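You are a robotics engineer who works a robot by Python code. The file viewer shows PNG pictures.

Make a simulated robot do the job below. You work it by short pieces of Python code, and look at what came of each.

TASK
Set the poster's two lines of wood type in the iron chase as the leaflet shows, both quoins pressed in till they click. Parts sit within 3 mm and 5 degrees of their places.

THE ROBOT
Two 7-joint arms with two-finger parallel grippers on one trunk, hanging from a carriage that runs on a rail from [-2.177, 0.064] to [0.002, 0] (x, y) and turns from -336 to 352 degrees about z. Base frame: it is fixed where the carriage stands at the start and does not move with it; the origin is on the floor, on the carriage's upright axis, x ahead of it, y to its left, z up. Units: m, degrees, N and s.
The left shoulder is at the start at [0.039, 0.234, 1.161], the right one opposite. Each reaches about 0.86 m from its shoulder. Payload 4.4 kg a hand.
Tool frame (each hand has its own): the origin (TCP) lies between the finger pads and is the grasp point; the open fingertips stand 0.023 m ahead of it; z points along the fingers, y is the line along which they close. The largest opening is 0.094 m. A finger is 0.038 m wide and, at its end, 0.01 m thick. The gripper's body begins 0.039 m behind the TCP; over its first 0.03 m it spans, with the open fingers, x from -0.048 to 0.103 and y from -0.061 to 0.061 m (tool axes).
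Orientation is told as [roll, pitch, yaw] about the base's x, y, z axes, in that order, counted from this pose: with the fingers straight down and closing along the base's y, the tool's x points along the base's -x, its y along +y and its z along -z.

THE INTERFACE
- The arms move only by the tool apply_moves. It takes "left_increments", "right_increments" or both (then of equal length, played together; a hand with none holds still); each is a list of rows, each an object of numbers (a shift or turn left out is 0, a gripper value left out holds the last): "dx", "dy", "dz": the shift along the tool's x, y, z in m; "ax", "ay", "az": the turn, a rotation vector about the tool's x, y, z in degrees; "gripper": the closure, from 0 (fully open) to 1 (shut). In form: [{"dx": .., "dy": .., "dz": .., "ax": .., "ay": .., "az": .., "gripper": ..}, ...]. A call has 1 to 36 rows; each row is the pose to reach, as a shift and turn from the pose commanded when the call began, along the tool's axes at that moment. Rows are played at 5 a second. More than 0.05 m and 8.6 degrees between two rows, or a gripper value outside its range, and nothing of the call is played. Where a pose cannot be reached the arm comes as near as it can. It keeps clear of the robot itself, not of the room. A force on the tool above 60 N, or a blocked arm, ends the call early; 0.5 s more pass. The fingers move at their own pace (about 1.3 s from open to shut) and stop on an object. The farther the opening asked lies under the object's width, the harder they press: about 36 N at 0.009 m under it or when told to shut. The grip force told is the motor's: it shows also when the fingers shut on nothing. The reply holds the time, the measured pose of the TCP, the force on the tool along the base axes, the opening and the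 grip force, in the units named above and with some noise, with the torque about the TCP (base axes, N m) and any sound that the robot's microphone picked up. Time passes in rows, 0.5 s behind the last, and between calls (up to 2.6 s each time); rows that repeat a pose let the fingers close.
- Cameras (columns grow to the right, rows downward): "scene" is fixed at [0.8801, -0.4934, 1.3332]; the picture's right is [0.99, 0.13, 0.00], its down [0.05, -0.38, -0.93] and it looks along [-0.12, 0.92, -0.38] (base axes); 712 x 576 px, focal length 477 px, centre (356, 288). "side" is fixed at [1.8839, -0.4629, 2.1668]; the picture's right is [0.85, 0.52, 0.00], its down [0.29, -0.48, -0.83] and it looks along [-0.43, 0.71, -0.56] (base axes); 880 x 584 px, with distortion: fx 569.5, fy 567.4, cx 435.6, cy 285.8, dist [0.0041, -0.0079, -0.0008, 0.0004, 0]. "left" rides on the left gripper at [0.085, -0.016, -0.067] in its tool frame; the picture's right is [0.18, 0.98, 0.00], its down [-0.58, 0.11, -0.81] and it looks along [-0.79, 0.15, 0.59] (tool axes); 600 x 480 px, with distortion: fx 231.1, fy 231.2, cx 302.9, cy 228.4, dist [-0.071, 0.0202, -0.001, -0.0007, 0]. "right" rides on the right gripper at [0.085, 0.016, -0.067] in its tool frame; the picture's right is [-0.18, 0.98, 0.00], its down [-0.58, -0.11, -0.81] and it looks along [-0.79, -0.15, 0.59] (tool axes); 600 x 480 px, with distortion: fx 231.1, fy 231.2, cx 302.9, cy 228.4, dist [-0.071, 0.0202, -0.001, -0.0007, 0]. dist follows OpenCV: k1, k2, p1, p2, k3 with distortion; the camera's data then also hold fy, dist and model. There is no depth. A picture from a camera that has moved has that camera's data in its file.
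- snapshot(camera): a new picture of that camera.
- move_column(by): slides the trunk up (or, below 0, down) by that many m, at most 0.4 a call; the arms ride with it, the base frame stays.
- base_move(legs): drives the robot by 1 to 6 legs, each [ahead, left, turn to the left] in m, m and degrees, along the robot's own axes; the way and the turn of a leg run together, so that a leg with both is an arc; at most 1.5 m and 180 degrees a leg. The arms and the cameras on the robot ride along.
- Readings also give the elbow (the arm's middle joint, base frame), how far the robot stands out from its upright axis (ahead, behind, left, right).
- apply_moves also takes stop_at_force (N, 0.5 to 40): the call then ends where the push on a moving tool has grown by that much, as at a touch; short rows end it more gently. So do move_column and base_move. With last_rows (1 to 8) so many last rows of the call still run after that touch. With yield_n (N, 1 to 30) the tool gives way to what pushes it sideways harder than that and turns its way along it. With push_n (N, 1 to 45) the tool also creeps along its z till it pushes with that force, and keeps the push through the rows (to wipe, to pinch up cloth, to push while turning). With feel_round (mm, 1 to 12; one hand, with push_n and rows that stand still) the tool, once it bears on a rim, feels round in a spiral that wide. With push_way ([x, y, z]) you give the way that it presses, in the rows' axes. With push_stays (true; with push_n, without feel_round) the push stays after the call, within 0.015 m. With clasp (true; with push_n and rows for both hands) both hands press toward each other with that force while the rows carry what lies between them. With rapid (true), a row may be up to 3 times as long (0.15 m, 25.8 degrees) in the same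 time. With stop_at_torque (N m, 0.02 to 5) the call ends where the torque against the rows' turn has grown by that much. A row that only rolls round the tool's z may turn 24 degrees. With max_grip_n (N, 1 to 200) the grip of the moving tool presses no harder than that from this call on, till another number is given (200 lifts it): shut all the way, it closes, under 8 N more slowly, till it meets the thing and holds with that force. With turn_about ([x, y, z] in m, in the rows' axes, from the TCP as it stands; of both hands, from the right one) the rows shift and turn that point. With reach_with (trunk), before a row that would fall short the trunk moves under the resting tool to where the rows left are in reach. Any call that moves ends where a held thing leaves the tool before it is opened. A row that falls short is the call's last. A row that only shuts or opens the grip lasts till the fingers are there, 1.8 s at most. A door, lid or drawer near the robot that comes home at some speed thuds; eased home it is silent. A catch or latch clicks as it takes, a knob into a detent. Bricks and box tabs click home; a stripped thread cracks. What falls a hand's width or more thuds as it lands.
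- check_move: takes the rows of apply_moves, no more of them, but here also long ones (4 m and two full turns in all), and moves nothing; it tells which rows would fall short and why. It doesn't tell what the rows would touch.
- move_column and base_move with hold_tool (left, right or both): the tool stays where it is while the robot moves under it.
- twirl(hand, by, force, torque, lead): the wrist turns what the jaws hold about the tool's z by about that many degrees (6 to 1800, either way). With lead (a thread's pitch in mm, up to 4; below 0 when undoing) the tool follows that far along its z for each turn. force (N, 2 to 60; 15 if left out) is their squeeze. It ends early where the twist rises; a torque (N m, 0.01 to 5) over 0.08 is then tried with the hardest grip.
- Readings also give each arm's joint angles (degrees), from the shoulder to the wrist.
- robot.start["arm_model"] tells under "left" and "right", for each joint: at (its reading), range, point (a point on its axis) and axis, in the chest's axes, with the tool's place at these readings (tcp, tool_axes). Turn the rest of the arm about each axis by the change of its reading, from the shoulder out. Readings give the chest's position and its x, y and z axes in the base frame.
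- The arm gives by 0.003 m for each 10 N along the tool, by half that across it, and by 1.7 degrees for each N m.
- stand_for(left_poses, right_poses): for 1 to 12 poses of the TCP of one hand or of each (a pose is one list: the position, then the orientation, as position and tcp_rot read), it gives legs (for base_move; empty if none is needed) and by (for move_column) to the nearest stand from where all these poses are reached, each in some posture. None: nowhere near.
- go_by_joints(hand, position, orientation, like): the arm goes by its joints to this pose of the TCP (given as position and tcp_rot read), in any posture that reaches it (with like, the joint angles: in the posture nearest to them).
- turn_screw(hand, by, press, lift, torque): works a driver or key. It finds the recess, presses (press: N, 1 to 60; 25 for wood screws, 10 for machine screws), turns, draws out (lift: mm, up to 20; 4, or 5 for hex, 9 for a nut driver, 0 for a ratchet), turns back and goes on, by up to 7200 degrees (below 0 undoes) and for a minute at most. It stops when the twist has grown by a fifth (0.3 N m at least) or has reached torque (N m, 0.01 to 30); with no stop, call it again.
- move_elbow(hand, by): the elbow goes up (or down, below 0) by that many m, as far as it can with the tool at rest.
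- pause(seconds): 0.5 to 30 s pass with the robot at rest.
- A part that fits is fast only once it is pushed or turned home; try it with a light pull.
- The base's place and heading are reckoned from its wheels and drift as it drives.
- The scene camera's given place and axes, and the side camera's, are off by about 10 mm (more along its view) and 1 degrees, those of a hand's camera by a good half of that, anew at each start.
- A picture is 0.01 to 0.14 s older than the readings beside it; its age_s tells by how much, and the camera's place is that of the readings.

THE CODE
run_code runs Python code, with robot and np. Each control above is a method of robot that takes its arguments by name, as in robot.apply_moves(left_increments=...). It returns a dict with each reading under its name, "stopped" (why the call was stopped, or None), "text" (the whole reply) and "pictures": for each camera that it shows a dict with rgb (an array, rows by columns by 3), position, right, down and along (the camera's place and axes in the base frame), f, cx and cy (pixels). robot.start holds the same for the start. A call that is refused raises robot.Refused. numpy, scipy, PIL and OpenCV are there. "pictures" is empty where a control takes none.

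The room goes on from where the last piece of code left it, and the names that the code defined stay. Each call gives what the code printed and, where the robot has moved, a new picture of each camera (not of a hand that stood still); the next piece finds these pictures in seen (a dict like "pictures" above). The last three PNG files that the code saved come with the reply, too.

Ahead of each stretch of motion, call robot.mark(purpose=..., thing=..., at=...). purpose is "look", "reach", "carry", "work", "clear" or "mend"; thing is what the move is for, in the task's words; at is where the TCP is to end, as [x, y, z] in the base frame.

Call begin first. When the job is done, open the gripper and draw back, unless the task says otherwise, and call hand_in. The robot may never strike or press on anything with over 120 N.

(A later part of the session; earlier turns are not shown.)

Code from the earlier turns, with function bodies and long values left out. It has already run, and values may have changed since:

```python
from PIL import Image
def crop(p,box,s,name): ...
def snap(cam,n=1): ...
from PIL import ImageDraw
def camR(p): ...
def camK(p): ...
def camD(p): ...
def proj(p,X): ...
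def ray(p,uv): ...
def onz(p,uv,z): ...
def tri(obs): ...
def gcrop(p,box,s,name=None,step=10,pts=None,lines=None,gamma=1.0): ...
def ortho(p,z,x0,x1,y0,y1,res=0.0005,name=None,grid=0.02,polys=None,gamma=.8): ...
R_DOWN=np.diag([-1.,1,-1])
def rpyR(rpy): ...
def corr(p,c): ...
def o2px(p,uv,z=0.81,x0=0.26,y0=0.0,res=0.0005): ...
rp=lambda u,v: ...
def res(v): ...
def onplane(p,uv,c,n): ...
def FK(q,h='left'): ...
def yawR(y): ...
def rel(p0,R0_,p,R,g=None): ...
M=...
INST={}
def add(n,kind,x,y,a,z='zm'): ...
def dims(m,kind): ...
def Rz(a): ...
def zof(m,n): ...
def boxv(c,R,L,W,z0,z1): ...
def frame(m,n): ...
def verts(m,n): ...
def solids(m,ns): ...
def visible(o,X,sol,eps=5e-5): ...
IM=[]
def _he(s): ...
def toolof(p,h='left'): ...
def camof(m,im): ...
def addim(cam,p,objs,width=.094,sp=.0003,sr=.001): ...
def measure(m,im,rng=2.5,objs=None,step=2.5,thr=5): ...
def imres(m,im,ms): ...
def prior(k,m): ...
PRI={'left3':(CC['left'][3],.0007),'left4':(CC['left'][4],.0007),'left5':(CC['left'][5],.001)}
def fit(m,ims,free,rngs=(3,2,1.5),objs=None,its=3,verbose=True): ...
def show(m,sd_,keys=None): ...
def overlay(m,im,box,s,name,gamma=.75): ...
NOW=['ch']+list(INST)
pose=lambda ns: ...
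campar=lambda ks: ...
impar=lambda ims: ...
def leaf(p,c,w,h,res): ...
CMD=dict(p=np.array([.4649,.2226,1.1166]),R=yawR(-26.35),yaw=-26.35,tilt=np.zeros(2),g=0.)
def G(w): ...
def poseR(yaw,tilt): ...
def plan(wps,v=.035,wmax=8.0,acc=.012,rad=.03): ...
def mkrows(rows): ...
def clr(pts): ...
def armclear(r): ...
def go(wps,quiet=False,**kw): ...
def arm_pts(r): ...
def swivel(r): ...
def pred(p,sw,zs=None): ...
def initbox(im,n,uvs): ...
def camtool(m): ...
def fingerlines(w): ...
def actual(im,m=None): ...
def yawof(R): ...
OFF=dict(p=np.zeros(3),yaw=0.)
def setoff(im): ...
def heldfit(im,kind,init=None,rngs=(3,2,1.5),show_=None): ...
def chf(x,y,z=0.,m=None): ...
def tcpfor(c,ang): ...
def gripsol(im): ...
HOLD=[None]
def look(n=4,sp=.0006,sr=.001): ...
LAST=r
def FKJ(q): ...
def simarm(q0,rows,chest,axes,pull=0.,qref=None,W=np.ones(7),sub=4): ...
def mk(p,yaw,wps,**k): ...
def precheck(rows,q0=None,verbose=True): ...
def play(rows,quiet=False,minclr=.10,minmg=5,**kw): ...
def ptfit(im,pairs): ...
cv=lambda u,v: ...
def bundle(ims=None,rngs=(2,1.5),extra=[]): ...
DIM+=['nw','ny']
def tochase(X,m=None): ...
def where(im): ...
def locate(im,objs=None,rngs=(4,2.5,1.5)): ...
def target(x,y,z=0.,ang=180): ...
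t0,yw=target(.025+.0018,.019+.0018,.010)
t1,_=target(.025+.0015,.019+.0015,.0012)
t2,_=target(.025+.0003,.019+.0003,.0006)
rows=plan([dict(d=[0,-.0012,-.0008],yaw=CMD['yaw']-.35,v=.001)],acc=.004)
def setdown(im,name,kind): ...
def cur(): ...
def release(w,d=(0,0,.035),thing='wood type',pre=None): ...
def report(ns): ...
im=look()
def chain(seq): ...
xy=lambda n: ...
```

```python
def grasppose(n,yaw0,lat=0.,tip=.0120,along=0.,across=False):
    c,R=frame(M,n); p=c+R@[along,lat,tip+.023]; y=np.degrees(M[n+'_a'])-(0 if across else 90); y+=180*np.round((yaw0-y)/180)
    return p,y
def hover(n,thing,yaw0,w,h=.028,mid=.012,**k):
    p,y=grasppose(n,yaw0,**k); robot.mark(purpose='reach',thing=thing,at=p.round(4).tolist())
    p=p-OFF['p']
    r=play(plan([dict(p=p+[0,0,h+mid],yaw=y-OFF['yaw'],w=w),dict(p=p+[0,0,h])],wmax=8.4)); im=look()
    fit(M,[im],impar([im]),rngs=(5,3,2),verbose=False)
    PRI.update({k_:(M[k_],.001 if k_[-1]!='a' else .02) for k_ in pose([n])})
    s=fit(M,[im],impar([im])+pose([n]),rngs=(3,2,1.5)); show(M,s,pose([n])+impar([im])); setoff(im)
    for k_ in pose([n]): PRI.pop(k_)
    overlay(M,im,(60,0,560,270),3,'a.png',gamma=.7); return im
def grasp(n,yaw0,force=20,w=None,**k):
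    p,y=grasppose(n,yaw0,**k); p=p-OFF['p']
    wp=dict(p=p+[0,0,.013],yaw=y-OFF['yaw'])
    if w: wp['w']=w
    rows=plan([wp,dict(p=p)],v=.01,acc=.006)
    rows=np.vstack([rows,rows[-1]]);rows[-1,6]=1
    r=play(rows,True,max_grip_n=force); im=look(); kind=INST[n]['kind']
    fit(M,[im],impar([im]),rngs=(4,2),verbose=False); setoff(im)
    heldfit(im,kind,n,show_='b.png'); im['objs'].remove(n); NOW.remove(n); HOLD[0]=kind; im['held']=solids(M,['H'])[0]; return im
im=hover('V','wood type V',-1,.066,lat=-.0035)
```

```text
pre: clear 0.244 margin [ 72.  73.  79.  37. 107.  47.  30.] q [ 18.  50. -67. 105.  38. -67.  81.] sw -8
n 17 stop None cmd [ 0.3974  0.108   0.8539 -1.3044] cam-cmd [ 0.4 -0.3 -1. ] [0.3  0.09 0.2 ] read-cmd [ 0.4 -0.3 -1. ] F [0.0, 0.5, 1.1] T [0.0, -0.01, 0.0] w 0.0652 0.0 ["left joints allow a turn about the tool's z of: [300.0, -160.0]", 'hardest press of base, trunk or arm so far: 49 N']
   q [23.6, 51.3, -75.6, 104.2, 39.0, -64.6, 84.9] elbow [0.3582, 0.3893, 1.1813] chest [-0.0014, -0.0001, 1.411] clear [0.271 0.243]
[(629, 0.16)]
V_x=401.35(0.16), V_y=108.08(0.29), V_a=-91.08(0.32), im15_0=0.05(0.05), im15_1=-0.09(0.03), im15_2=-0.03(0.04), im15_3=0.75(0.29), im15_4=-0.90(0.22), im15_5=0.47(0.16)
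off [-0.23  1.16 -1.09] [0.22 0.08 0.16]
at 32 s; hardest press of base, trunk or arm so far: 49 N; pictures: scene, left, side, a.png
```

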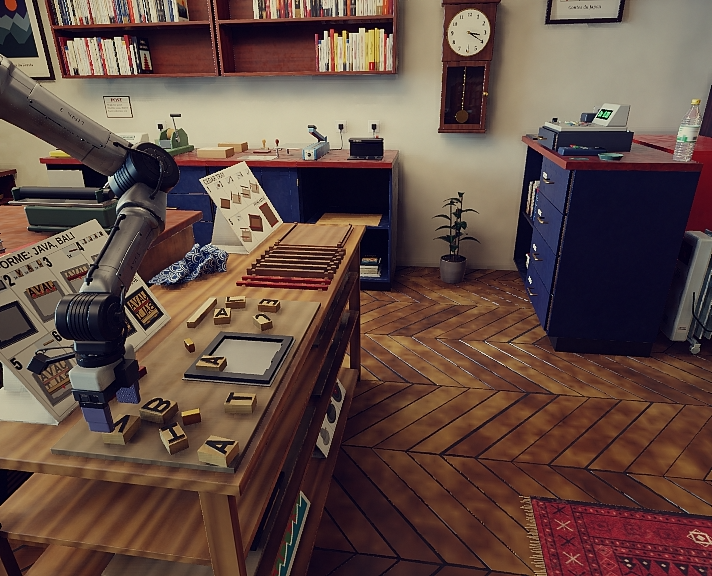

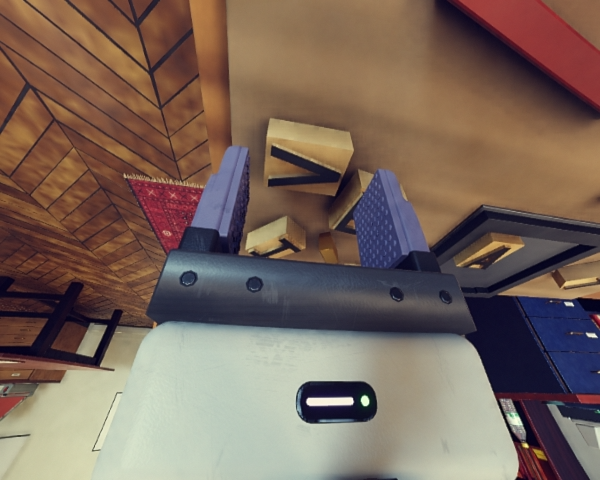

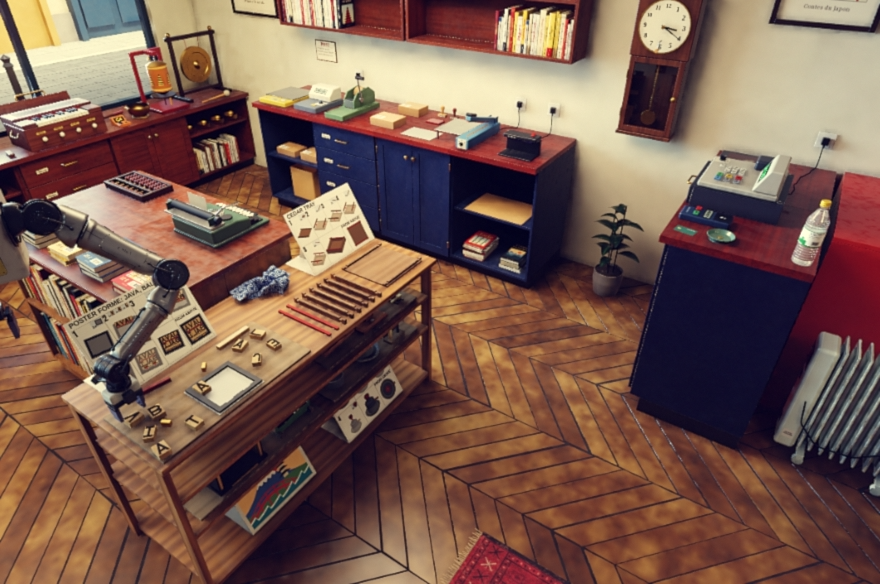

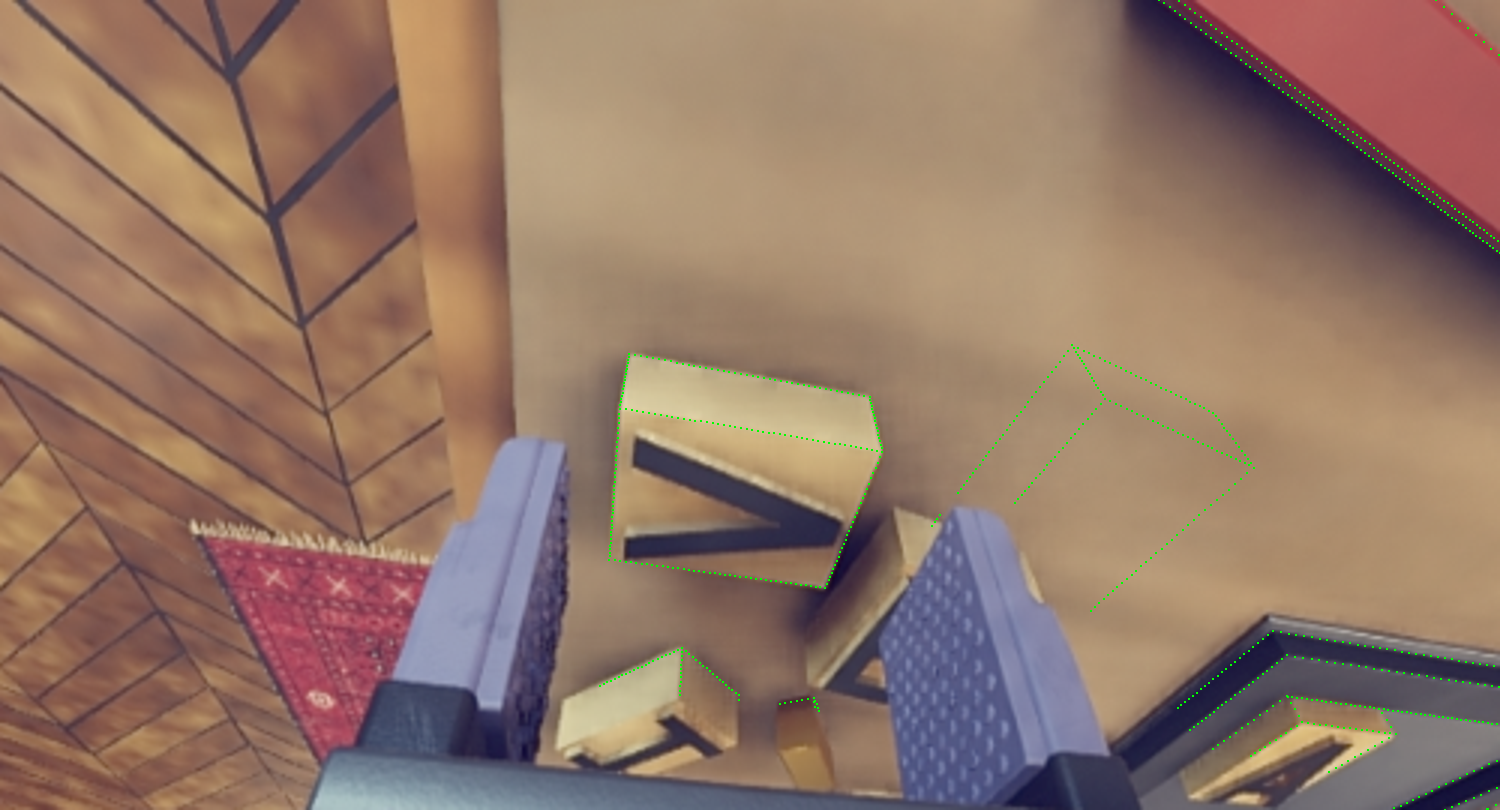

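```python
print(LAST['text'])
sc3=snap('scene',6);sd3=snap('side',6)
i_sc=addim('scene',sc3,NOW);i_sd=addim('side',sd3,NOW)
overlay(M,i_sc,(70,280,330,475),5.5,'a.png');overlay(M,i_sd,(110,315,320,470),6,'b.png')
gcrop(sc3,(120,380,220,450),12,'c.png',gamma=.7)
```

```text
t: 32.4
left_position: [0.3978, 0.1077, 0.8529]
left_tcp_rot: [0.3, 0.1, -1.1]
left_contact_force: [0.0, 0.5, 1.1]
left_wrist_torque: [0.0, -0.01, 0.0]
left_gripper_width: 0.0652
left_finger_force: 0.0
left_joint angles: [23.6, 51.3, -75.6, 104.2, 39.0, -64.6, 84.9]
left_elbow: [0.3582, 0.3893, 1.1813]
right_position: [0.4309, -0.1282, 1.3182]
right_tcp_rot: [0.0, 0.0, -26.3]
right_contact_force: [-0.1, 0.3, -0.8]
right_wrist_torque: [0.01, 0.03, 0.0]
right_gripper_width: 0.0939
right_finger_force: 0.0
right_joint angles: [78.3, 2.2, -65.2, 96.6, 80.1, -115.1, 89.6]
right_elbow: [0.2685, -0.3771, 1.3497]
left joints allow a turn about the tool's z of: [300.0, -160.0]
trunk travel left (down, up): [-0.548, 0.222]
robot x, y, heading: [0.002, -0.0003, -26.5]
stands out: [0.5, 0.094, 0.584, 0.304]
chest position: [-0.0014, -0.0001, 1.411]
chest axes: [[0.8965, -0.4431, 0.0], [0.4431, 0.8965, 0.0], [0.0, 0.0, 1.0]]
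hardest press of base, trunk or arm so far: 49 N
at 32 s; hardest press of base, trunk or arm so far: 49 N; pictures: a.png, b.png, c.png
```

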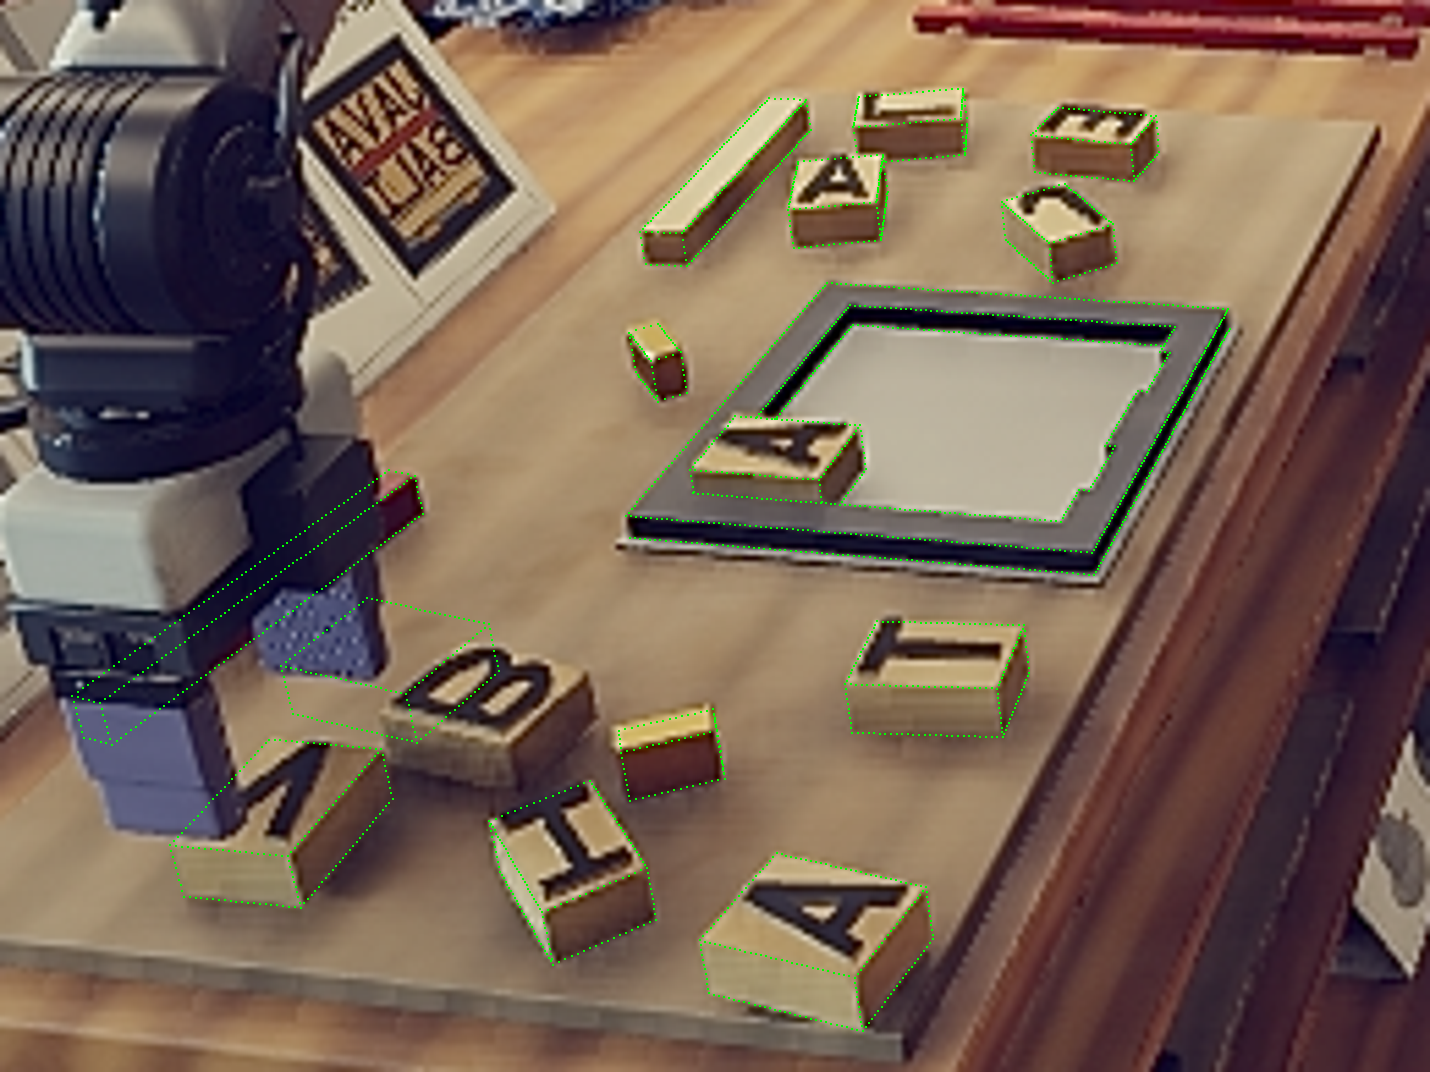

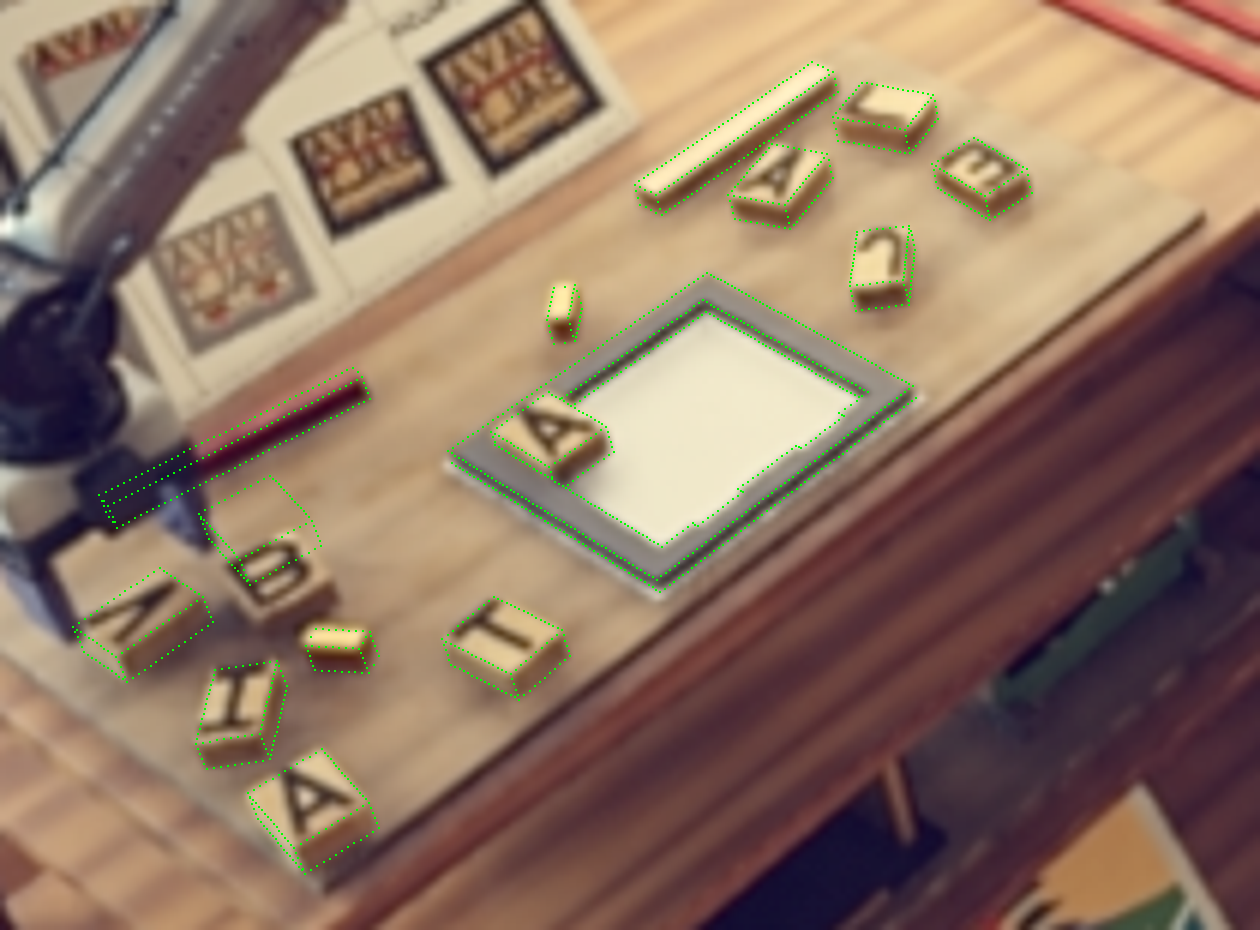

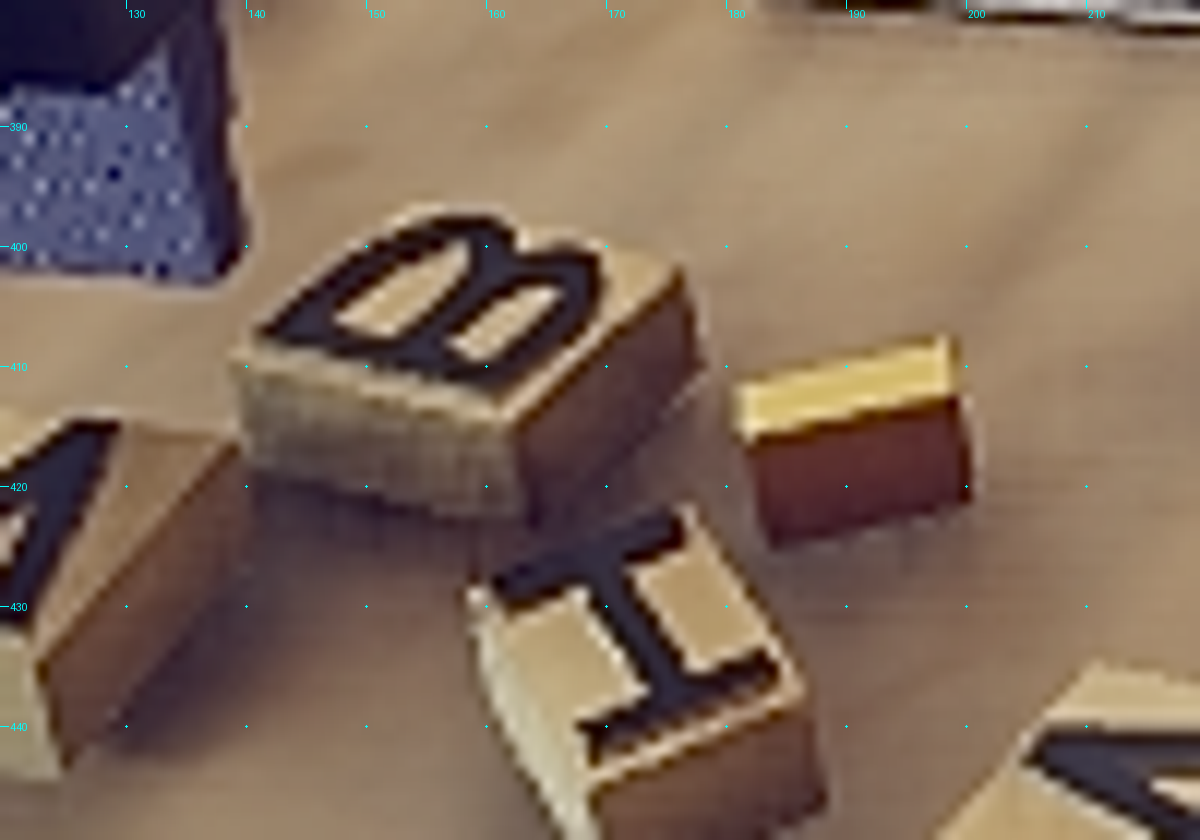

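```python
X=onz(camof(M,i_sc),[(138.5,409),(162,415),(176,401.5),(154,396.5)],M['zm']+M['Hb']); print(X.round(4))
d=X[1]-X[0]+X[2]-X[3]; M['zB']=M['zm']; add('B2','B',*X.mean(0)[:2],np.degrees(np.arctan2(d[1],d[0])),'zB')
NOW.remove('B');NOW.append('B2')
for i in (im,i_sc,i_sd): i['objs']=[o if o!='B' else 'B2' for o in i['objs']]
for i in (i_sc,i_sd): i['objs'].remove('R')
s=fit(M,[i_sc,i_sd],pose(['B2']),rngs=(2,1.5)); show(M,s)
s=fit(M,[im,i_sc,i_sd],pose(['B2'])+['zB'],rngs=(3,2,1.5)); show(M,s)
overlay(M,im,(240,100,450,270),6,'a.png',gamma=.7)
def topview(name,box,extra=(),s=5000):
    x0,x1,y0,y1=box; I=Image.new('RGB',(int((y1-y0)*s),int((x1-x0)*s)),'white'); d=ImageDraw.Draw(I); T=lambda V:[((a[1]-y0)*s,(a[0]-x0)*s) for a in V]
    for n in NOW:
        V=verts(M,n); d.polygon(T(V[:4]),outline='black'); d.text(T([V[:4].mean(0)])[0],n,fill='black')
        if n.startswith('ch'): d.polygon(T(V[8:20]),outline='black')
    for p,y,w in extra:
        for sg in(-1,1): d.polygon(T(p+np.array([[.019,sg*w/2,0],[.019,sg*(w/2+.01),0],[-.019,sg*(w/2+.01),0],[-.019,sg*w/2,0]])@yawR(y).T),outline='red')
    I.save(name)
topview('b.png',(.35,.63,.03,.25),[grasppose('V',-1,lat=-.0035)+(.065,),grasppose('I',-136,lat=-.007)+(.062,),grasppose('B2',79,lat=-.003)+(.062,),grasppose('A1',-101,lat=-.0035)+(.062,)],s=4000)
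```

```text
[[0.4103 0.1503 0.8106]
 [0.46   0.1389 0.8106]
 [0.4664 0.1781 0.8106]
 [0.419  0.1882 0.8106]]
[(605, 0.15), (337, 0.21)]
B2_x=439.33(1.34), B2_y=163.53(1.19), B2_a=-12.13(2.89)
[(675, 0.15), (605, 0.14), (336, 0.21)]
B2_x=438.85(0.69), B2_y=163.39(0.39), B2_a=-11.41(0.63), zB=790.92(0.77)
at 32 s; hardest press of base, trunk or arm so far: 49 N; pictures: a.png, b.png
```

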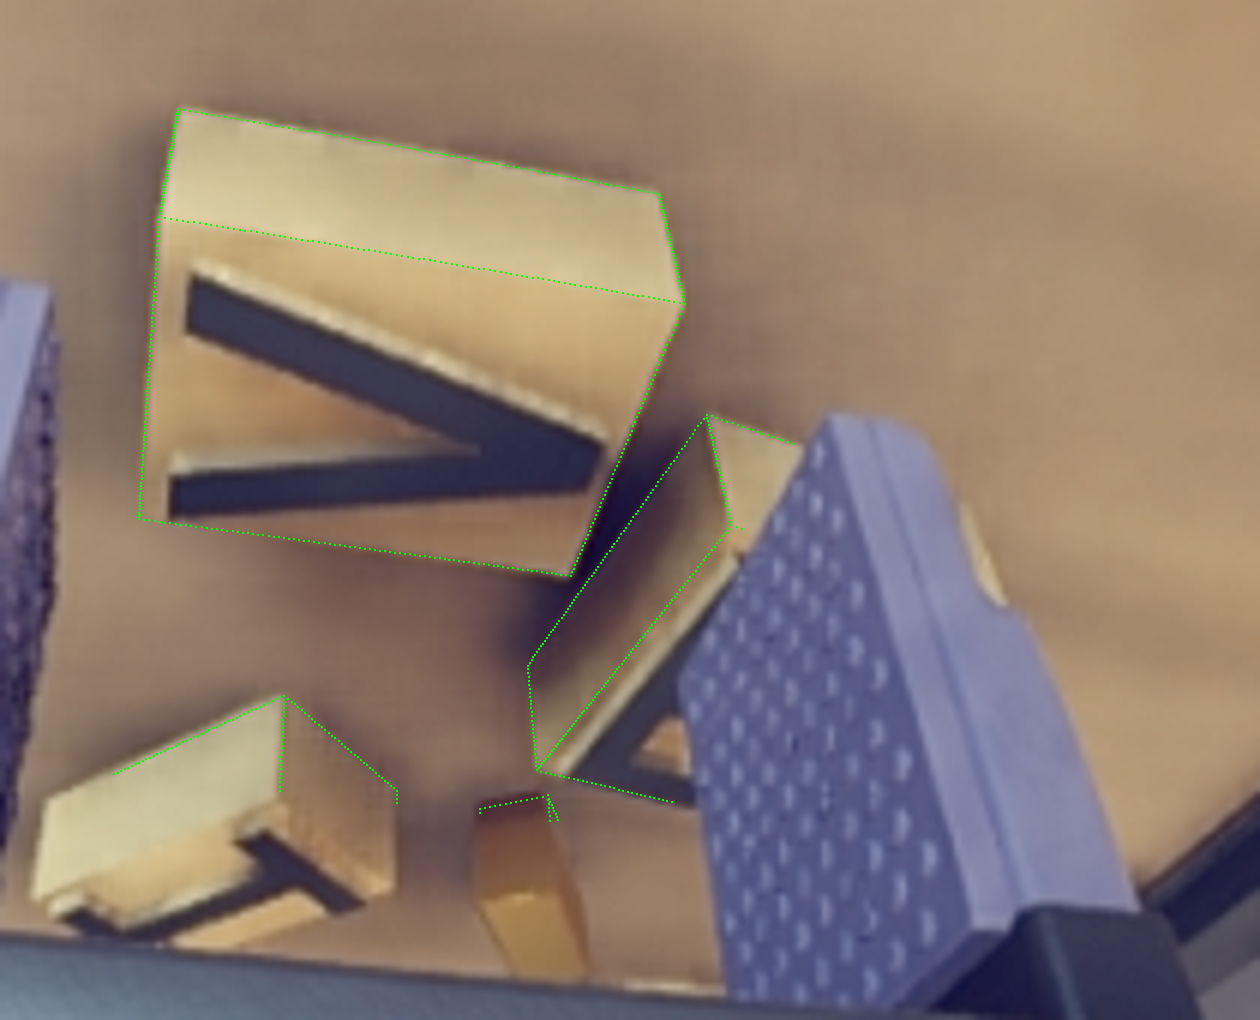

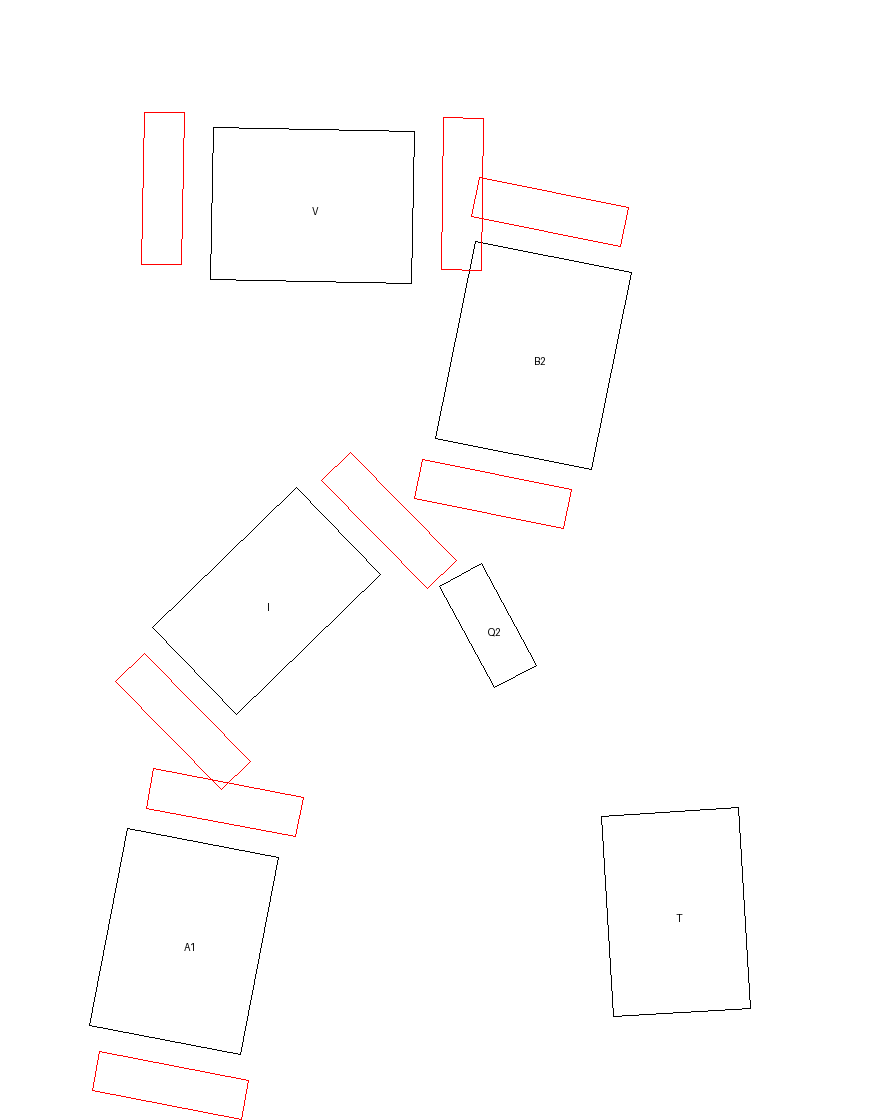

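```python
INST['B2']['z']='zm'
_plan=plan
def plan(wps,**k):
    rows=_plan(wps,**k); gs=[G(w['w']) for w in wps if 'w' in w]
    if len(gs)==1: rows[np.abs(rows[:,6]-CMD['g'])>1e-9,6]=gs[0]
    return rows
def grasp(n,yaw0,force=20,w=None,**k):
    p,y=grasppose(n,yaw0,**k); p=p-OFF['p']
    wp=dict(p=p+[0,0,.014],yaw=y-OFF['yaw'],r=.003)
    if w: wp['w']=w; wp['v']=.005
    rows=plan([wp,dict(p=p)],v=.01,acc=.005)
    rows=np.vstack([rows,rows[-1]]);rows[-1,6]=1
    r=play(rows,True,max_grip_n=force); im=look(); kind=INST[n]['kind']
    fit(M,[im],impar([im]),rngs=(4,2),verbose=False); setoff(im)
    heldfit(im,kind,n,show_='b.png'); im['objs'].remove(n); NOW.remove(n); HOLD[0]=kind; im['held']=solids(M,['H'])[0]; return im
robot.mark(purpose='reach',thing='wood type V',at=grasppose('V',-1,lat=-.010)[0].round(4).tolist())
im=grasp('V',-1,w=.057,lat=-.010)
```

```text
n 9 stop None cmd [ 0.3916  0.1071  0.8274 -1.2429] cam-cmd [-0.4  0.4 -0.4] [0.2  0.1  0.04] read-cmd [-0.4  0.4 -0.4] F [0.1, 0.3, 0.3] T [0.01, 0.03, 0.0] w 0.0489 17.4 ["left joints allow a turn about the tool's z of: [300.0, -160.0]", 'hardest press of base, trunk or arm so far: 49 N']
off [-0.11  1.08  0.43] [0.16 0.09 0.06]
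[(83, 0.11)]
H_x=9.53(0.46), H_y=-0.23(0.34), Hz=-36.21(0.58), H_a=-89.95(0.26), H_r=-0.25(0.35), H_p=-0.12(0.40)
at 35 s; hardest press of base, trunk or arm so far: 49 N; pictures: scene, left, side, b.png
```

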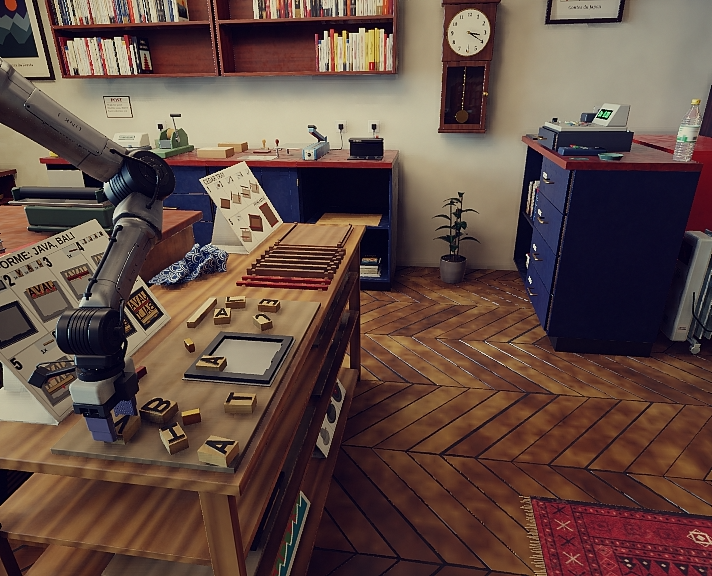

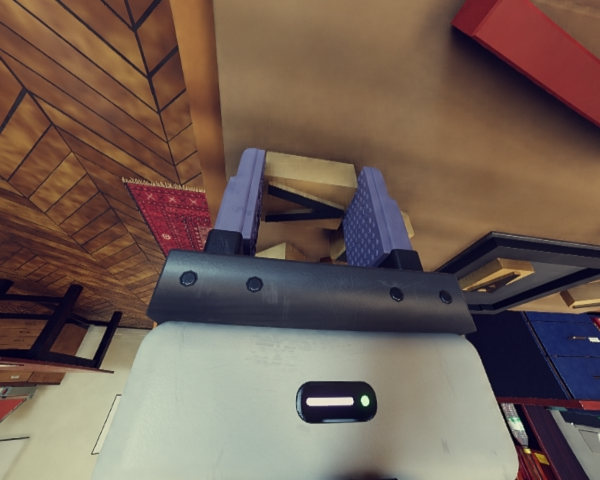

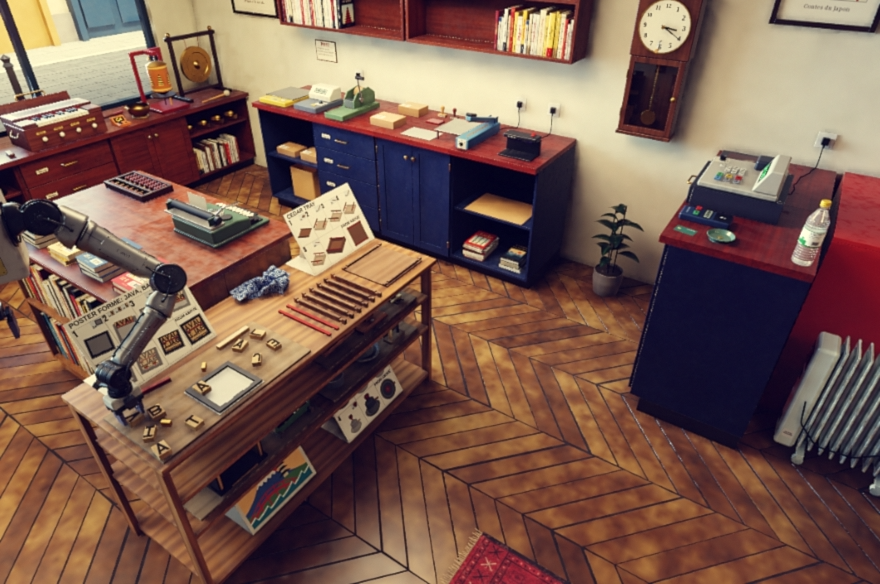

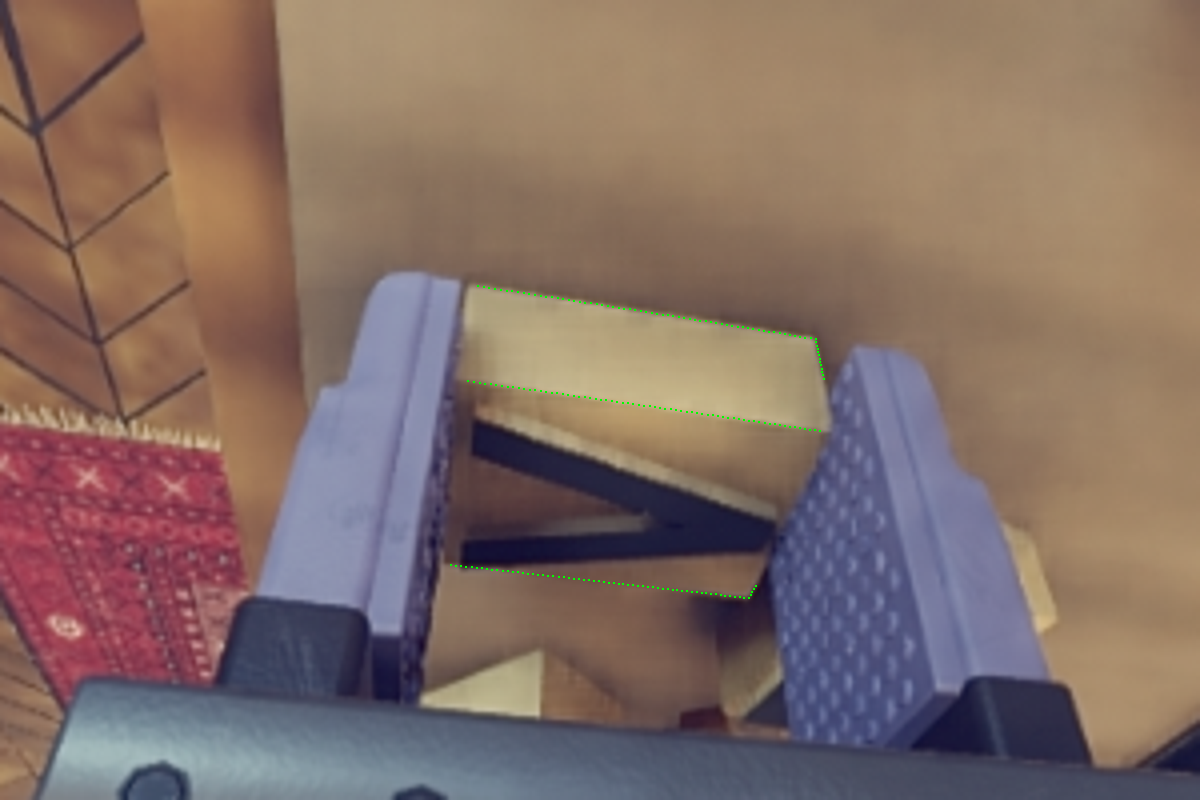

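```python
def carry(thing,x,y,ang=180,h=.026,dx=.002,dy=.003,lift=.05,yaw=None,final=None):
    t,yw=target(x,y,0,ang)
    if yaw is not None: yw+=360*np.round((yaw-yw)/360)
    robot.mark(purpose='carry',thing=thing,at=(t+OFF['p']).round(4).tolist())
    t=t+[dx,dy,0]
    r=play(plan([dict(d=[0,0,lift],r=.02),dict(p=t+[0,0,lift],yaw=yw),dict(p=t+[0,0,h])],wmax=8.4)); im=look()
    locate(im,rngs=(5,3,2,1.5)); heldfit(im,HOLD[0],show_='b.png'); where(im)
    overlay(M,im,(60,0,560,270),3,'a.png',gamma=.6); return im
im=carry('wood type V',.025,.038+.019+.0005)
```

```text
pre: clear 0.229 margin [88. 70. 65. 35. 97. 48. 87.] q [ 23.  74. -81.  88.  67. -35. -41.] sw 40
n 20 stop None cmd [  0.4794   0.3632   0.8555 -91.763 ] cam-cmd [-1.9 -1.8  1. ] [ 0.3  -0.01  0.06] read-cmd [-1.9 -1.8  1. ] F [0.4, -0.7, 0.1] T [0.0, 0.02, 0.03] w 0.0489 17.7 ["left joints allow a turn about the tool's z of: [150.0, -210.0]", 'hardest press of base, trunk or arm so far: 49 N']
   q [33.5, 74.3, -94.0, 88.4, 67.2, -32.4, -38.0] elbow [0.3602, 0.4776, 1.2991] chest [-0.0013, -0.0002, 1.4106] clear [0.337 0.307]
[(653, 0.33)]
im19_0=-0.01(0.05), im19_1=0.04(0.04), im19_2=-0.02(0.03), im19_3=1.19(0.15), im19_4=0.03(0.13), im19_5=-0.06(0.08)
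off [-0.07  0.68  0.55] [ 0.23 -0.08 -0.04]
[(62, 0.12)]
H_x=9.72(0.46), H_y=-0.17(0.35), Hz=-36.51(0.57), H_a=-89.96(0.26), H_r=-0.10(0.42), H_p=-0.08(0.43)
   held: c [-43.75 -12.63  25.78] ang 179.89 tilt [ 0.   -0.33] x from head wall [ 1.92 52.21] y from -wall [41.06 79.18] z 25.67
at 40 s; hardest press of base, trunk or arm so far: 49 N; pictures: scene, left, side, b.png, a.png
```

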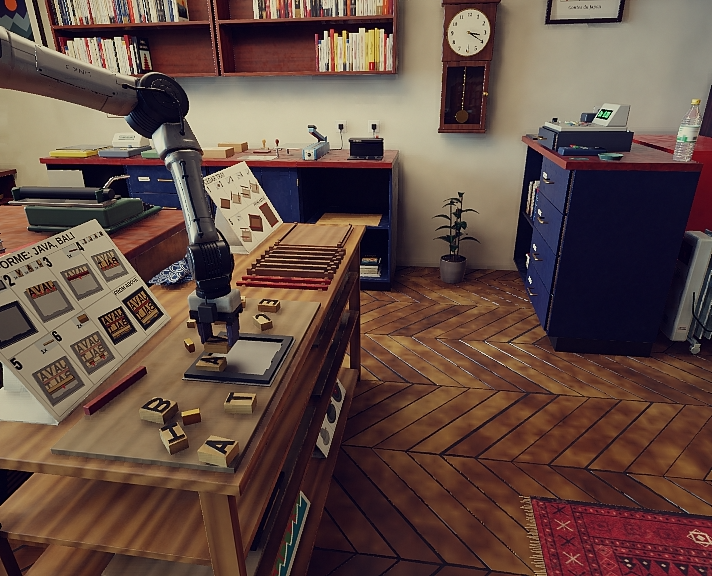

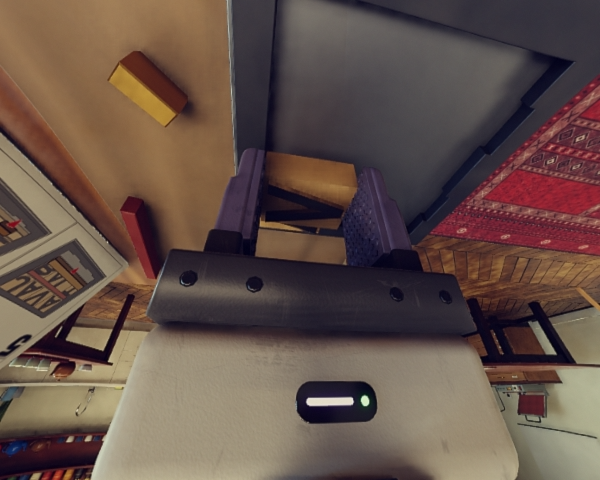

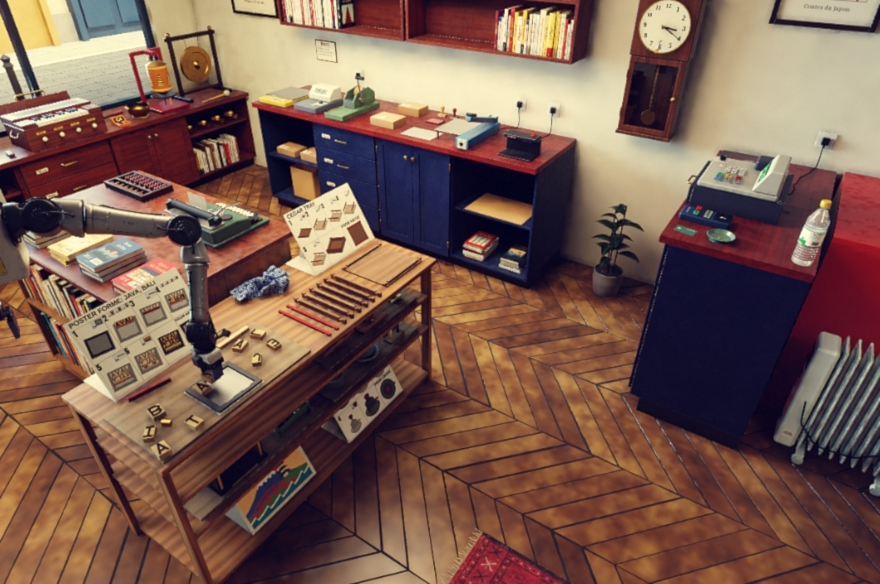

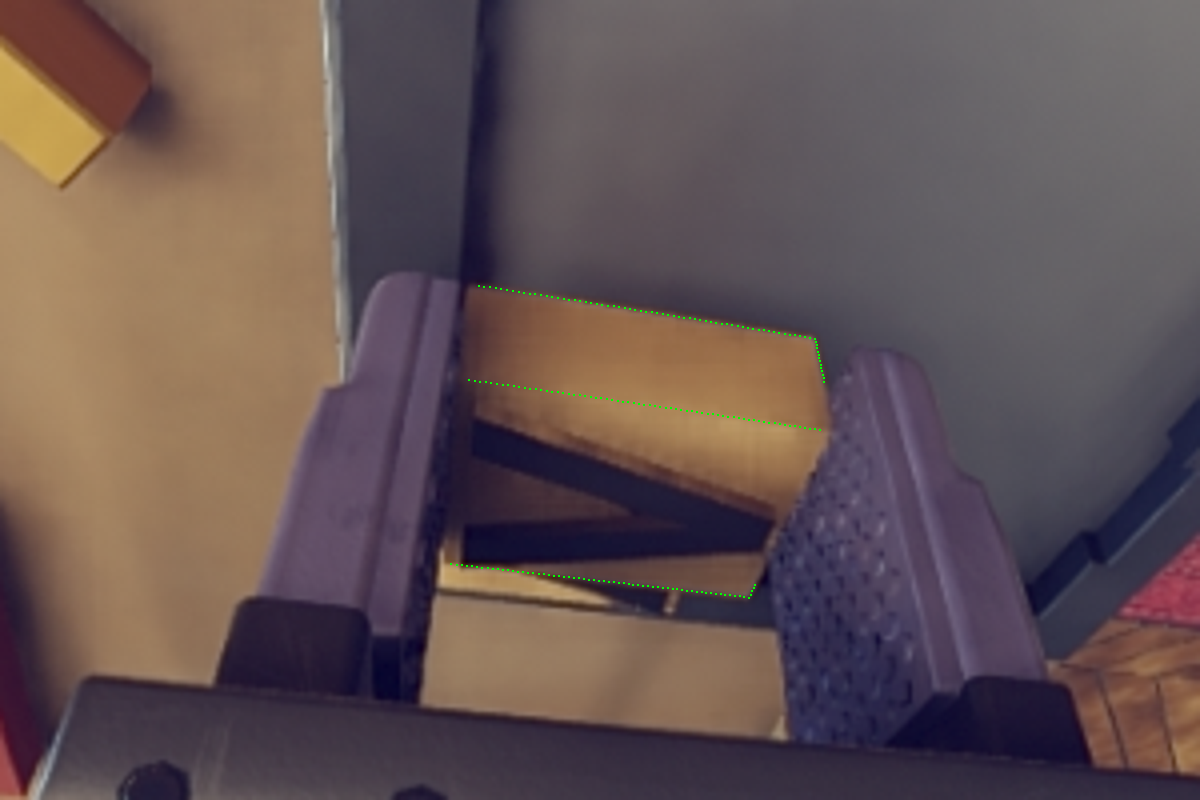

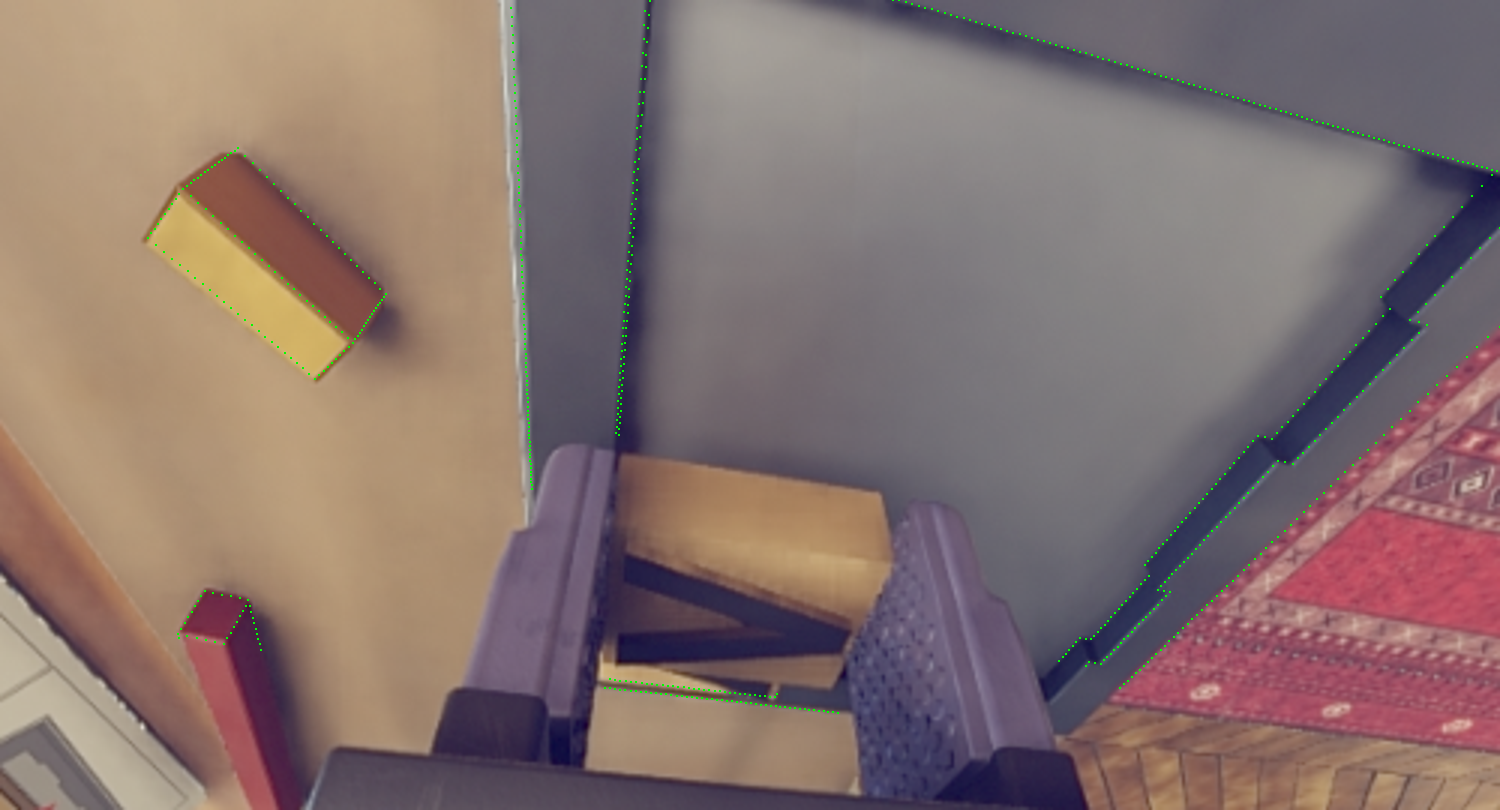

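```python
import time; t0_=time.time()
sd_=bundle(); show(M,sd_,DIM+pose(['ch'])+campar(['left'])); print(time.time()-t0_); report(['a1'])
PRI['Hz']=(M['zm']-actual(IM[-2])[0][2],.0005); heldfit(im,'V'); setoff(im); where(im)
def lower(x,y,ang=180,cx=.0015,cy=.0018,z=.0004,ztop=.019,**kw):
    t0,yw=target(x+cx,y+cy,ztop,ang);t1,_=target(x+cx*.85,y+cy*.85,.0013,ang);t2,_=target(x,y,z,ang); yw+=360*np.round((CMD['yaw']-yw)/360)
    rows=plan([dict(p=t0,yaw=yw,v=.008),dict(p=t1,v=.005,r=.001),dict(p=t2,v=.001)],acc=.004)
    r=play(rows,True,**kw); im=look(); locate(im); heldfit(im,HOLD[0]); where(im)
    overlay(M,im,(150,60,500,280),4.4,'a.png',gamma=.6); return im
im=lower(.0253,.0575)
```

```text
[(706, 0.13), (386, 0.18), (965, 0.18), (611, 0.13), (912, 0.17), (600, 0.11), (924, 0.19), (424, 0.13), (223, 0.2), (379, 0.16), (513, 0.16), (512, 0.17), (512, 0.16), (453, 0.16), (746, 0.15), (676, 0.09), (609, 0.13), (337, 0.2), (424, 0.17), (662, 0.28)]
zm=791.11(0.78), ztab=779.33(0.92), tp=2.66(0.13), hc=9.44(0.05), Wi=145.68(0.22), Di=141.75(0.22), ww=17.67(0.04), nd=3.84(0.06), Lb=50.22(0.11), Hb=19.54(0.09), wA=38.24(0.16), wV=38.02(0.19), wJ=30.65(0.24), wB=39.95(0.56), wL=36.33(0.34), wI=30.42(0.32), wT=34.59(0.64), wE=32.55(0.44), Lr=142.79(0.46), wr=11.98(0.04), hr=16.99(0.17), Lf=144.13(0.49), wf=19.25(0.14), hf=16.61(0.17), Lq=28.68(0.25), wq=12.50(0.21), hq=19.29(0.25), nw=30.98(0.44), ny=36.13(0.24), ch_x=522.70(0.22), ch_y=365.55(0.22), ch_a=-1.73(0.07), left0=-0.19(0.04), left1=-0.08(0.06), left2=-0.08(0.05), left3=-2.48(0.28), left4=1.73(0.60), left5=-6.34(0.52)
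2.9873173236846924
   a1 c [25.24 19.31] ang 179.93 x [ 0.1  50.37] y [ 0.16 38.46]
[(62, 0.08)]
H_x=9.75(0.35), H_y=0.12(0.31), Hz=-36.76(0.41), H_a=-89.97(0.26), H_r=-0.01(0.42), H_p=-0.13(0.44)
off [-0.72  0.63  0.79] [ 0.24 -0.07 -0.04]
   held: c [-43.83 -12.69  25.69] ang 179.97 tilt [ 0.07 -0.25] x from head wall [ 1.92 52.17] y from -wall [41.13 79.18] z 25.58
n 10 stop None cmd [  0.4776   0.3607   0.8302 -91.7285] cam-cmd [0.2 0.6 1.8] [ 0.3  -0.11  0.13] read-cmd [0.2 0.6 1.8] F [-0.8, 1.2, 3.0] T [-0.1, -0.07, 0.03] w 0.0489 17.3 ["left joints allow a turn about the tool's z of: [140.0, -220.0]", 'hardest press of base, trunk or arm so far: 49 N']
[(646, 0.28)]
im20_0=-0.01(0.05), im20_1=0.01(0.04), im20_2=-0.13(0.03), im20_3=0.13(0.12), im20_4=-0.08(0.11), im20_5=0.46(0.07)
off [0.83 2.   0.34] [ 0.19 -0.06  0.09]
[(70, 0.11)]
H_x=9.89(0.38), H_y=0.14(0.34), Hz=-36.82(0.41), H_a=-90.00(0.26), H_r=0.15(0.36), H_p=-0.03(0.43)
   held: c [-43.98 -13.95  -0.14] ang 180.1 tilt [-0.03 -0.04] x from head wall [ 1.75 52.03] y from -wall [39.85 77.95] z -0.17
at 42 s; hardest press of base, trunk or arm so far: 49 N; pictures: scene, left, side, a.png
```

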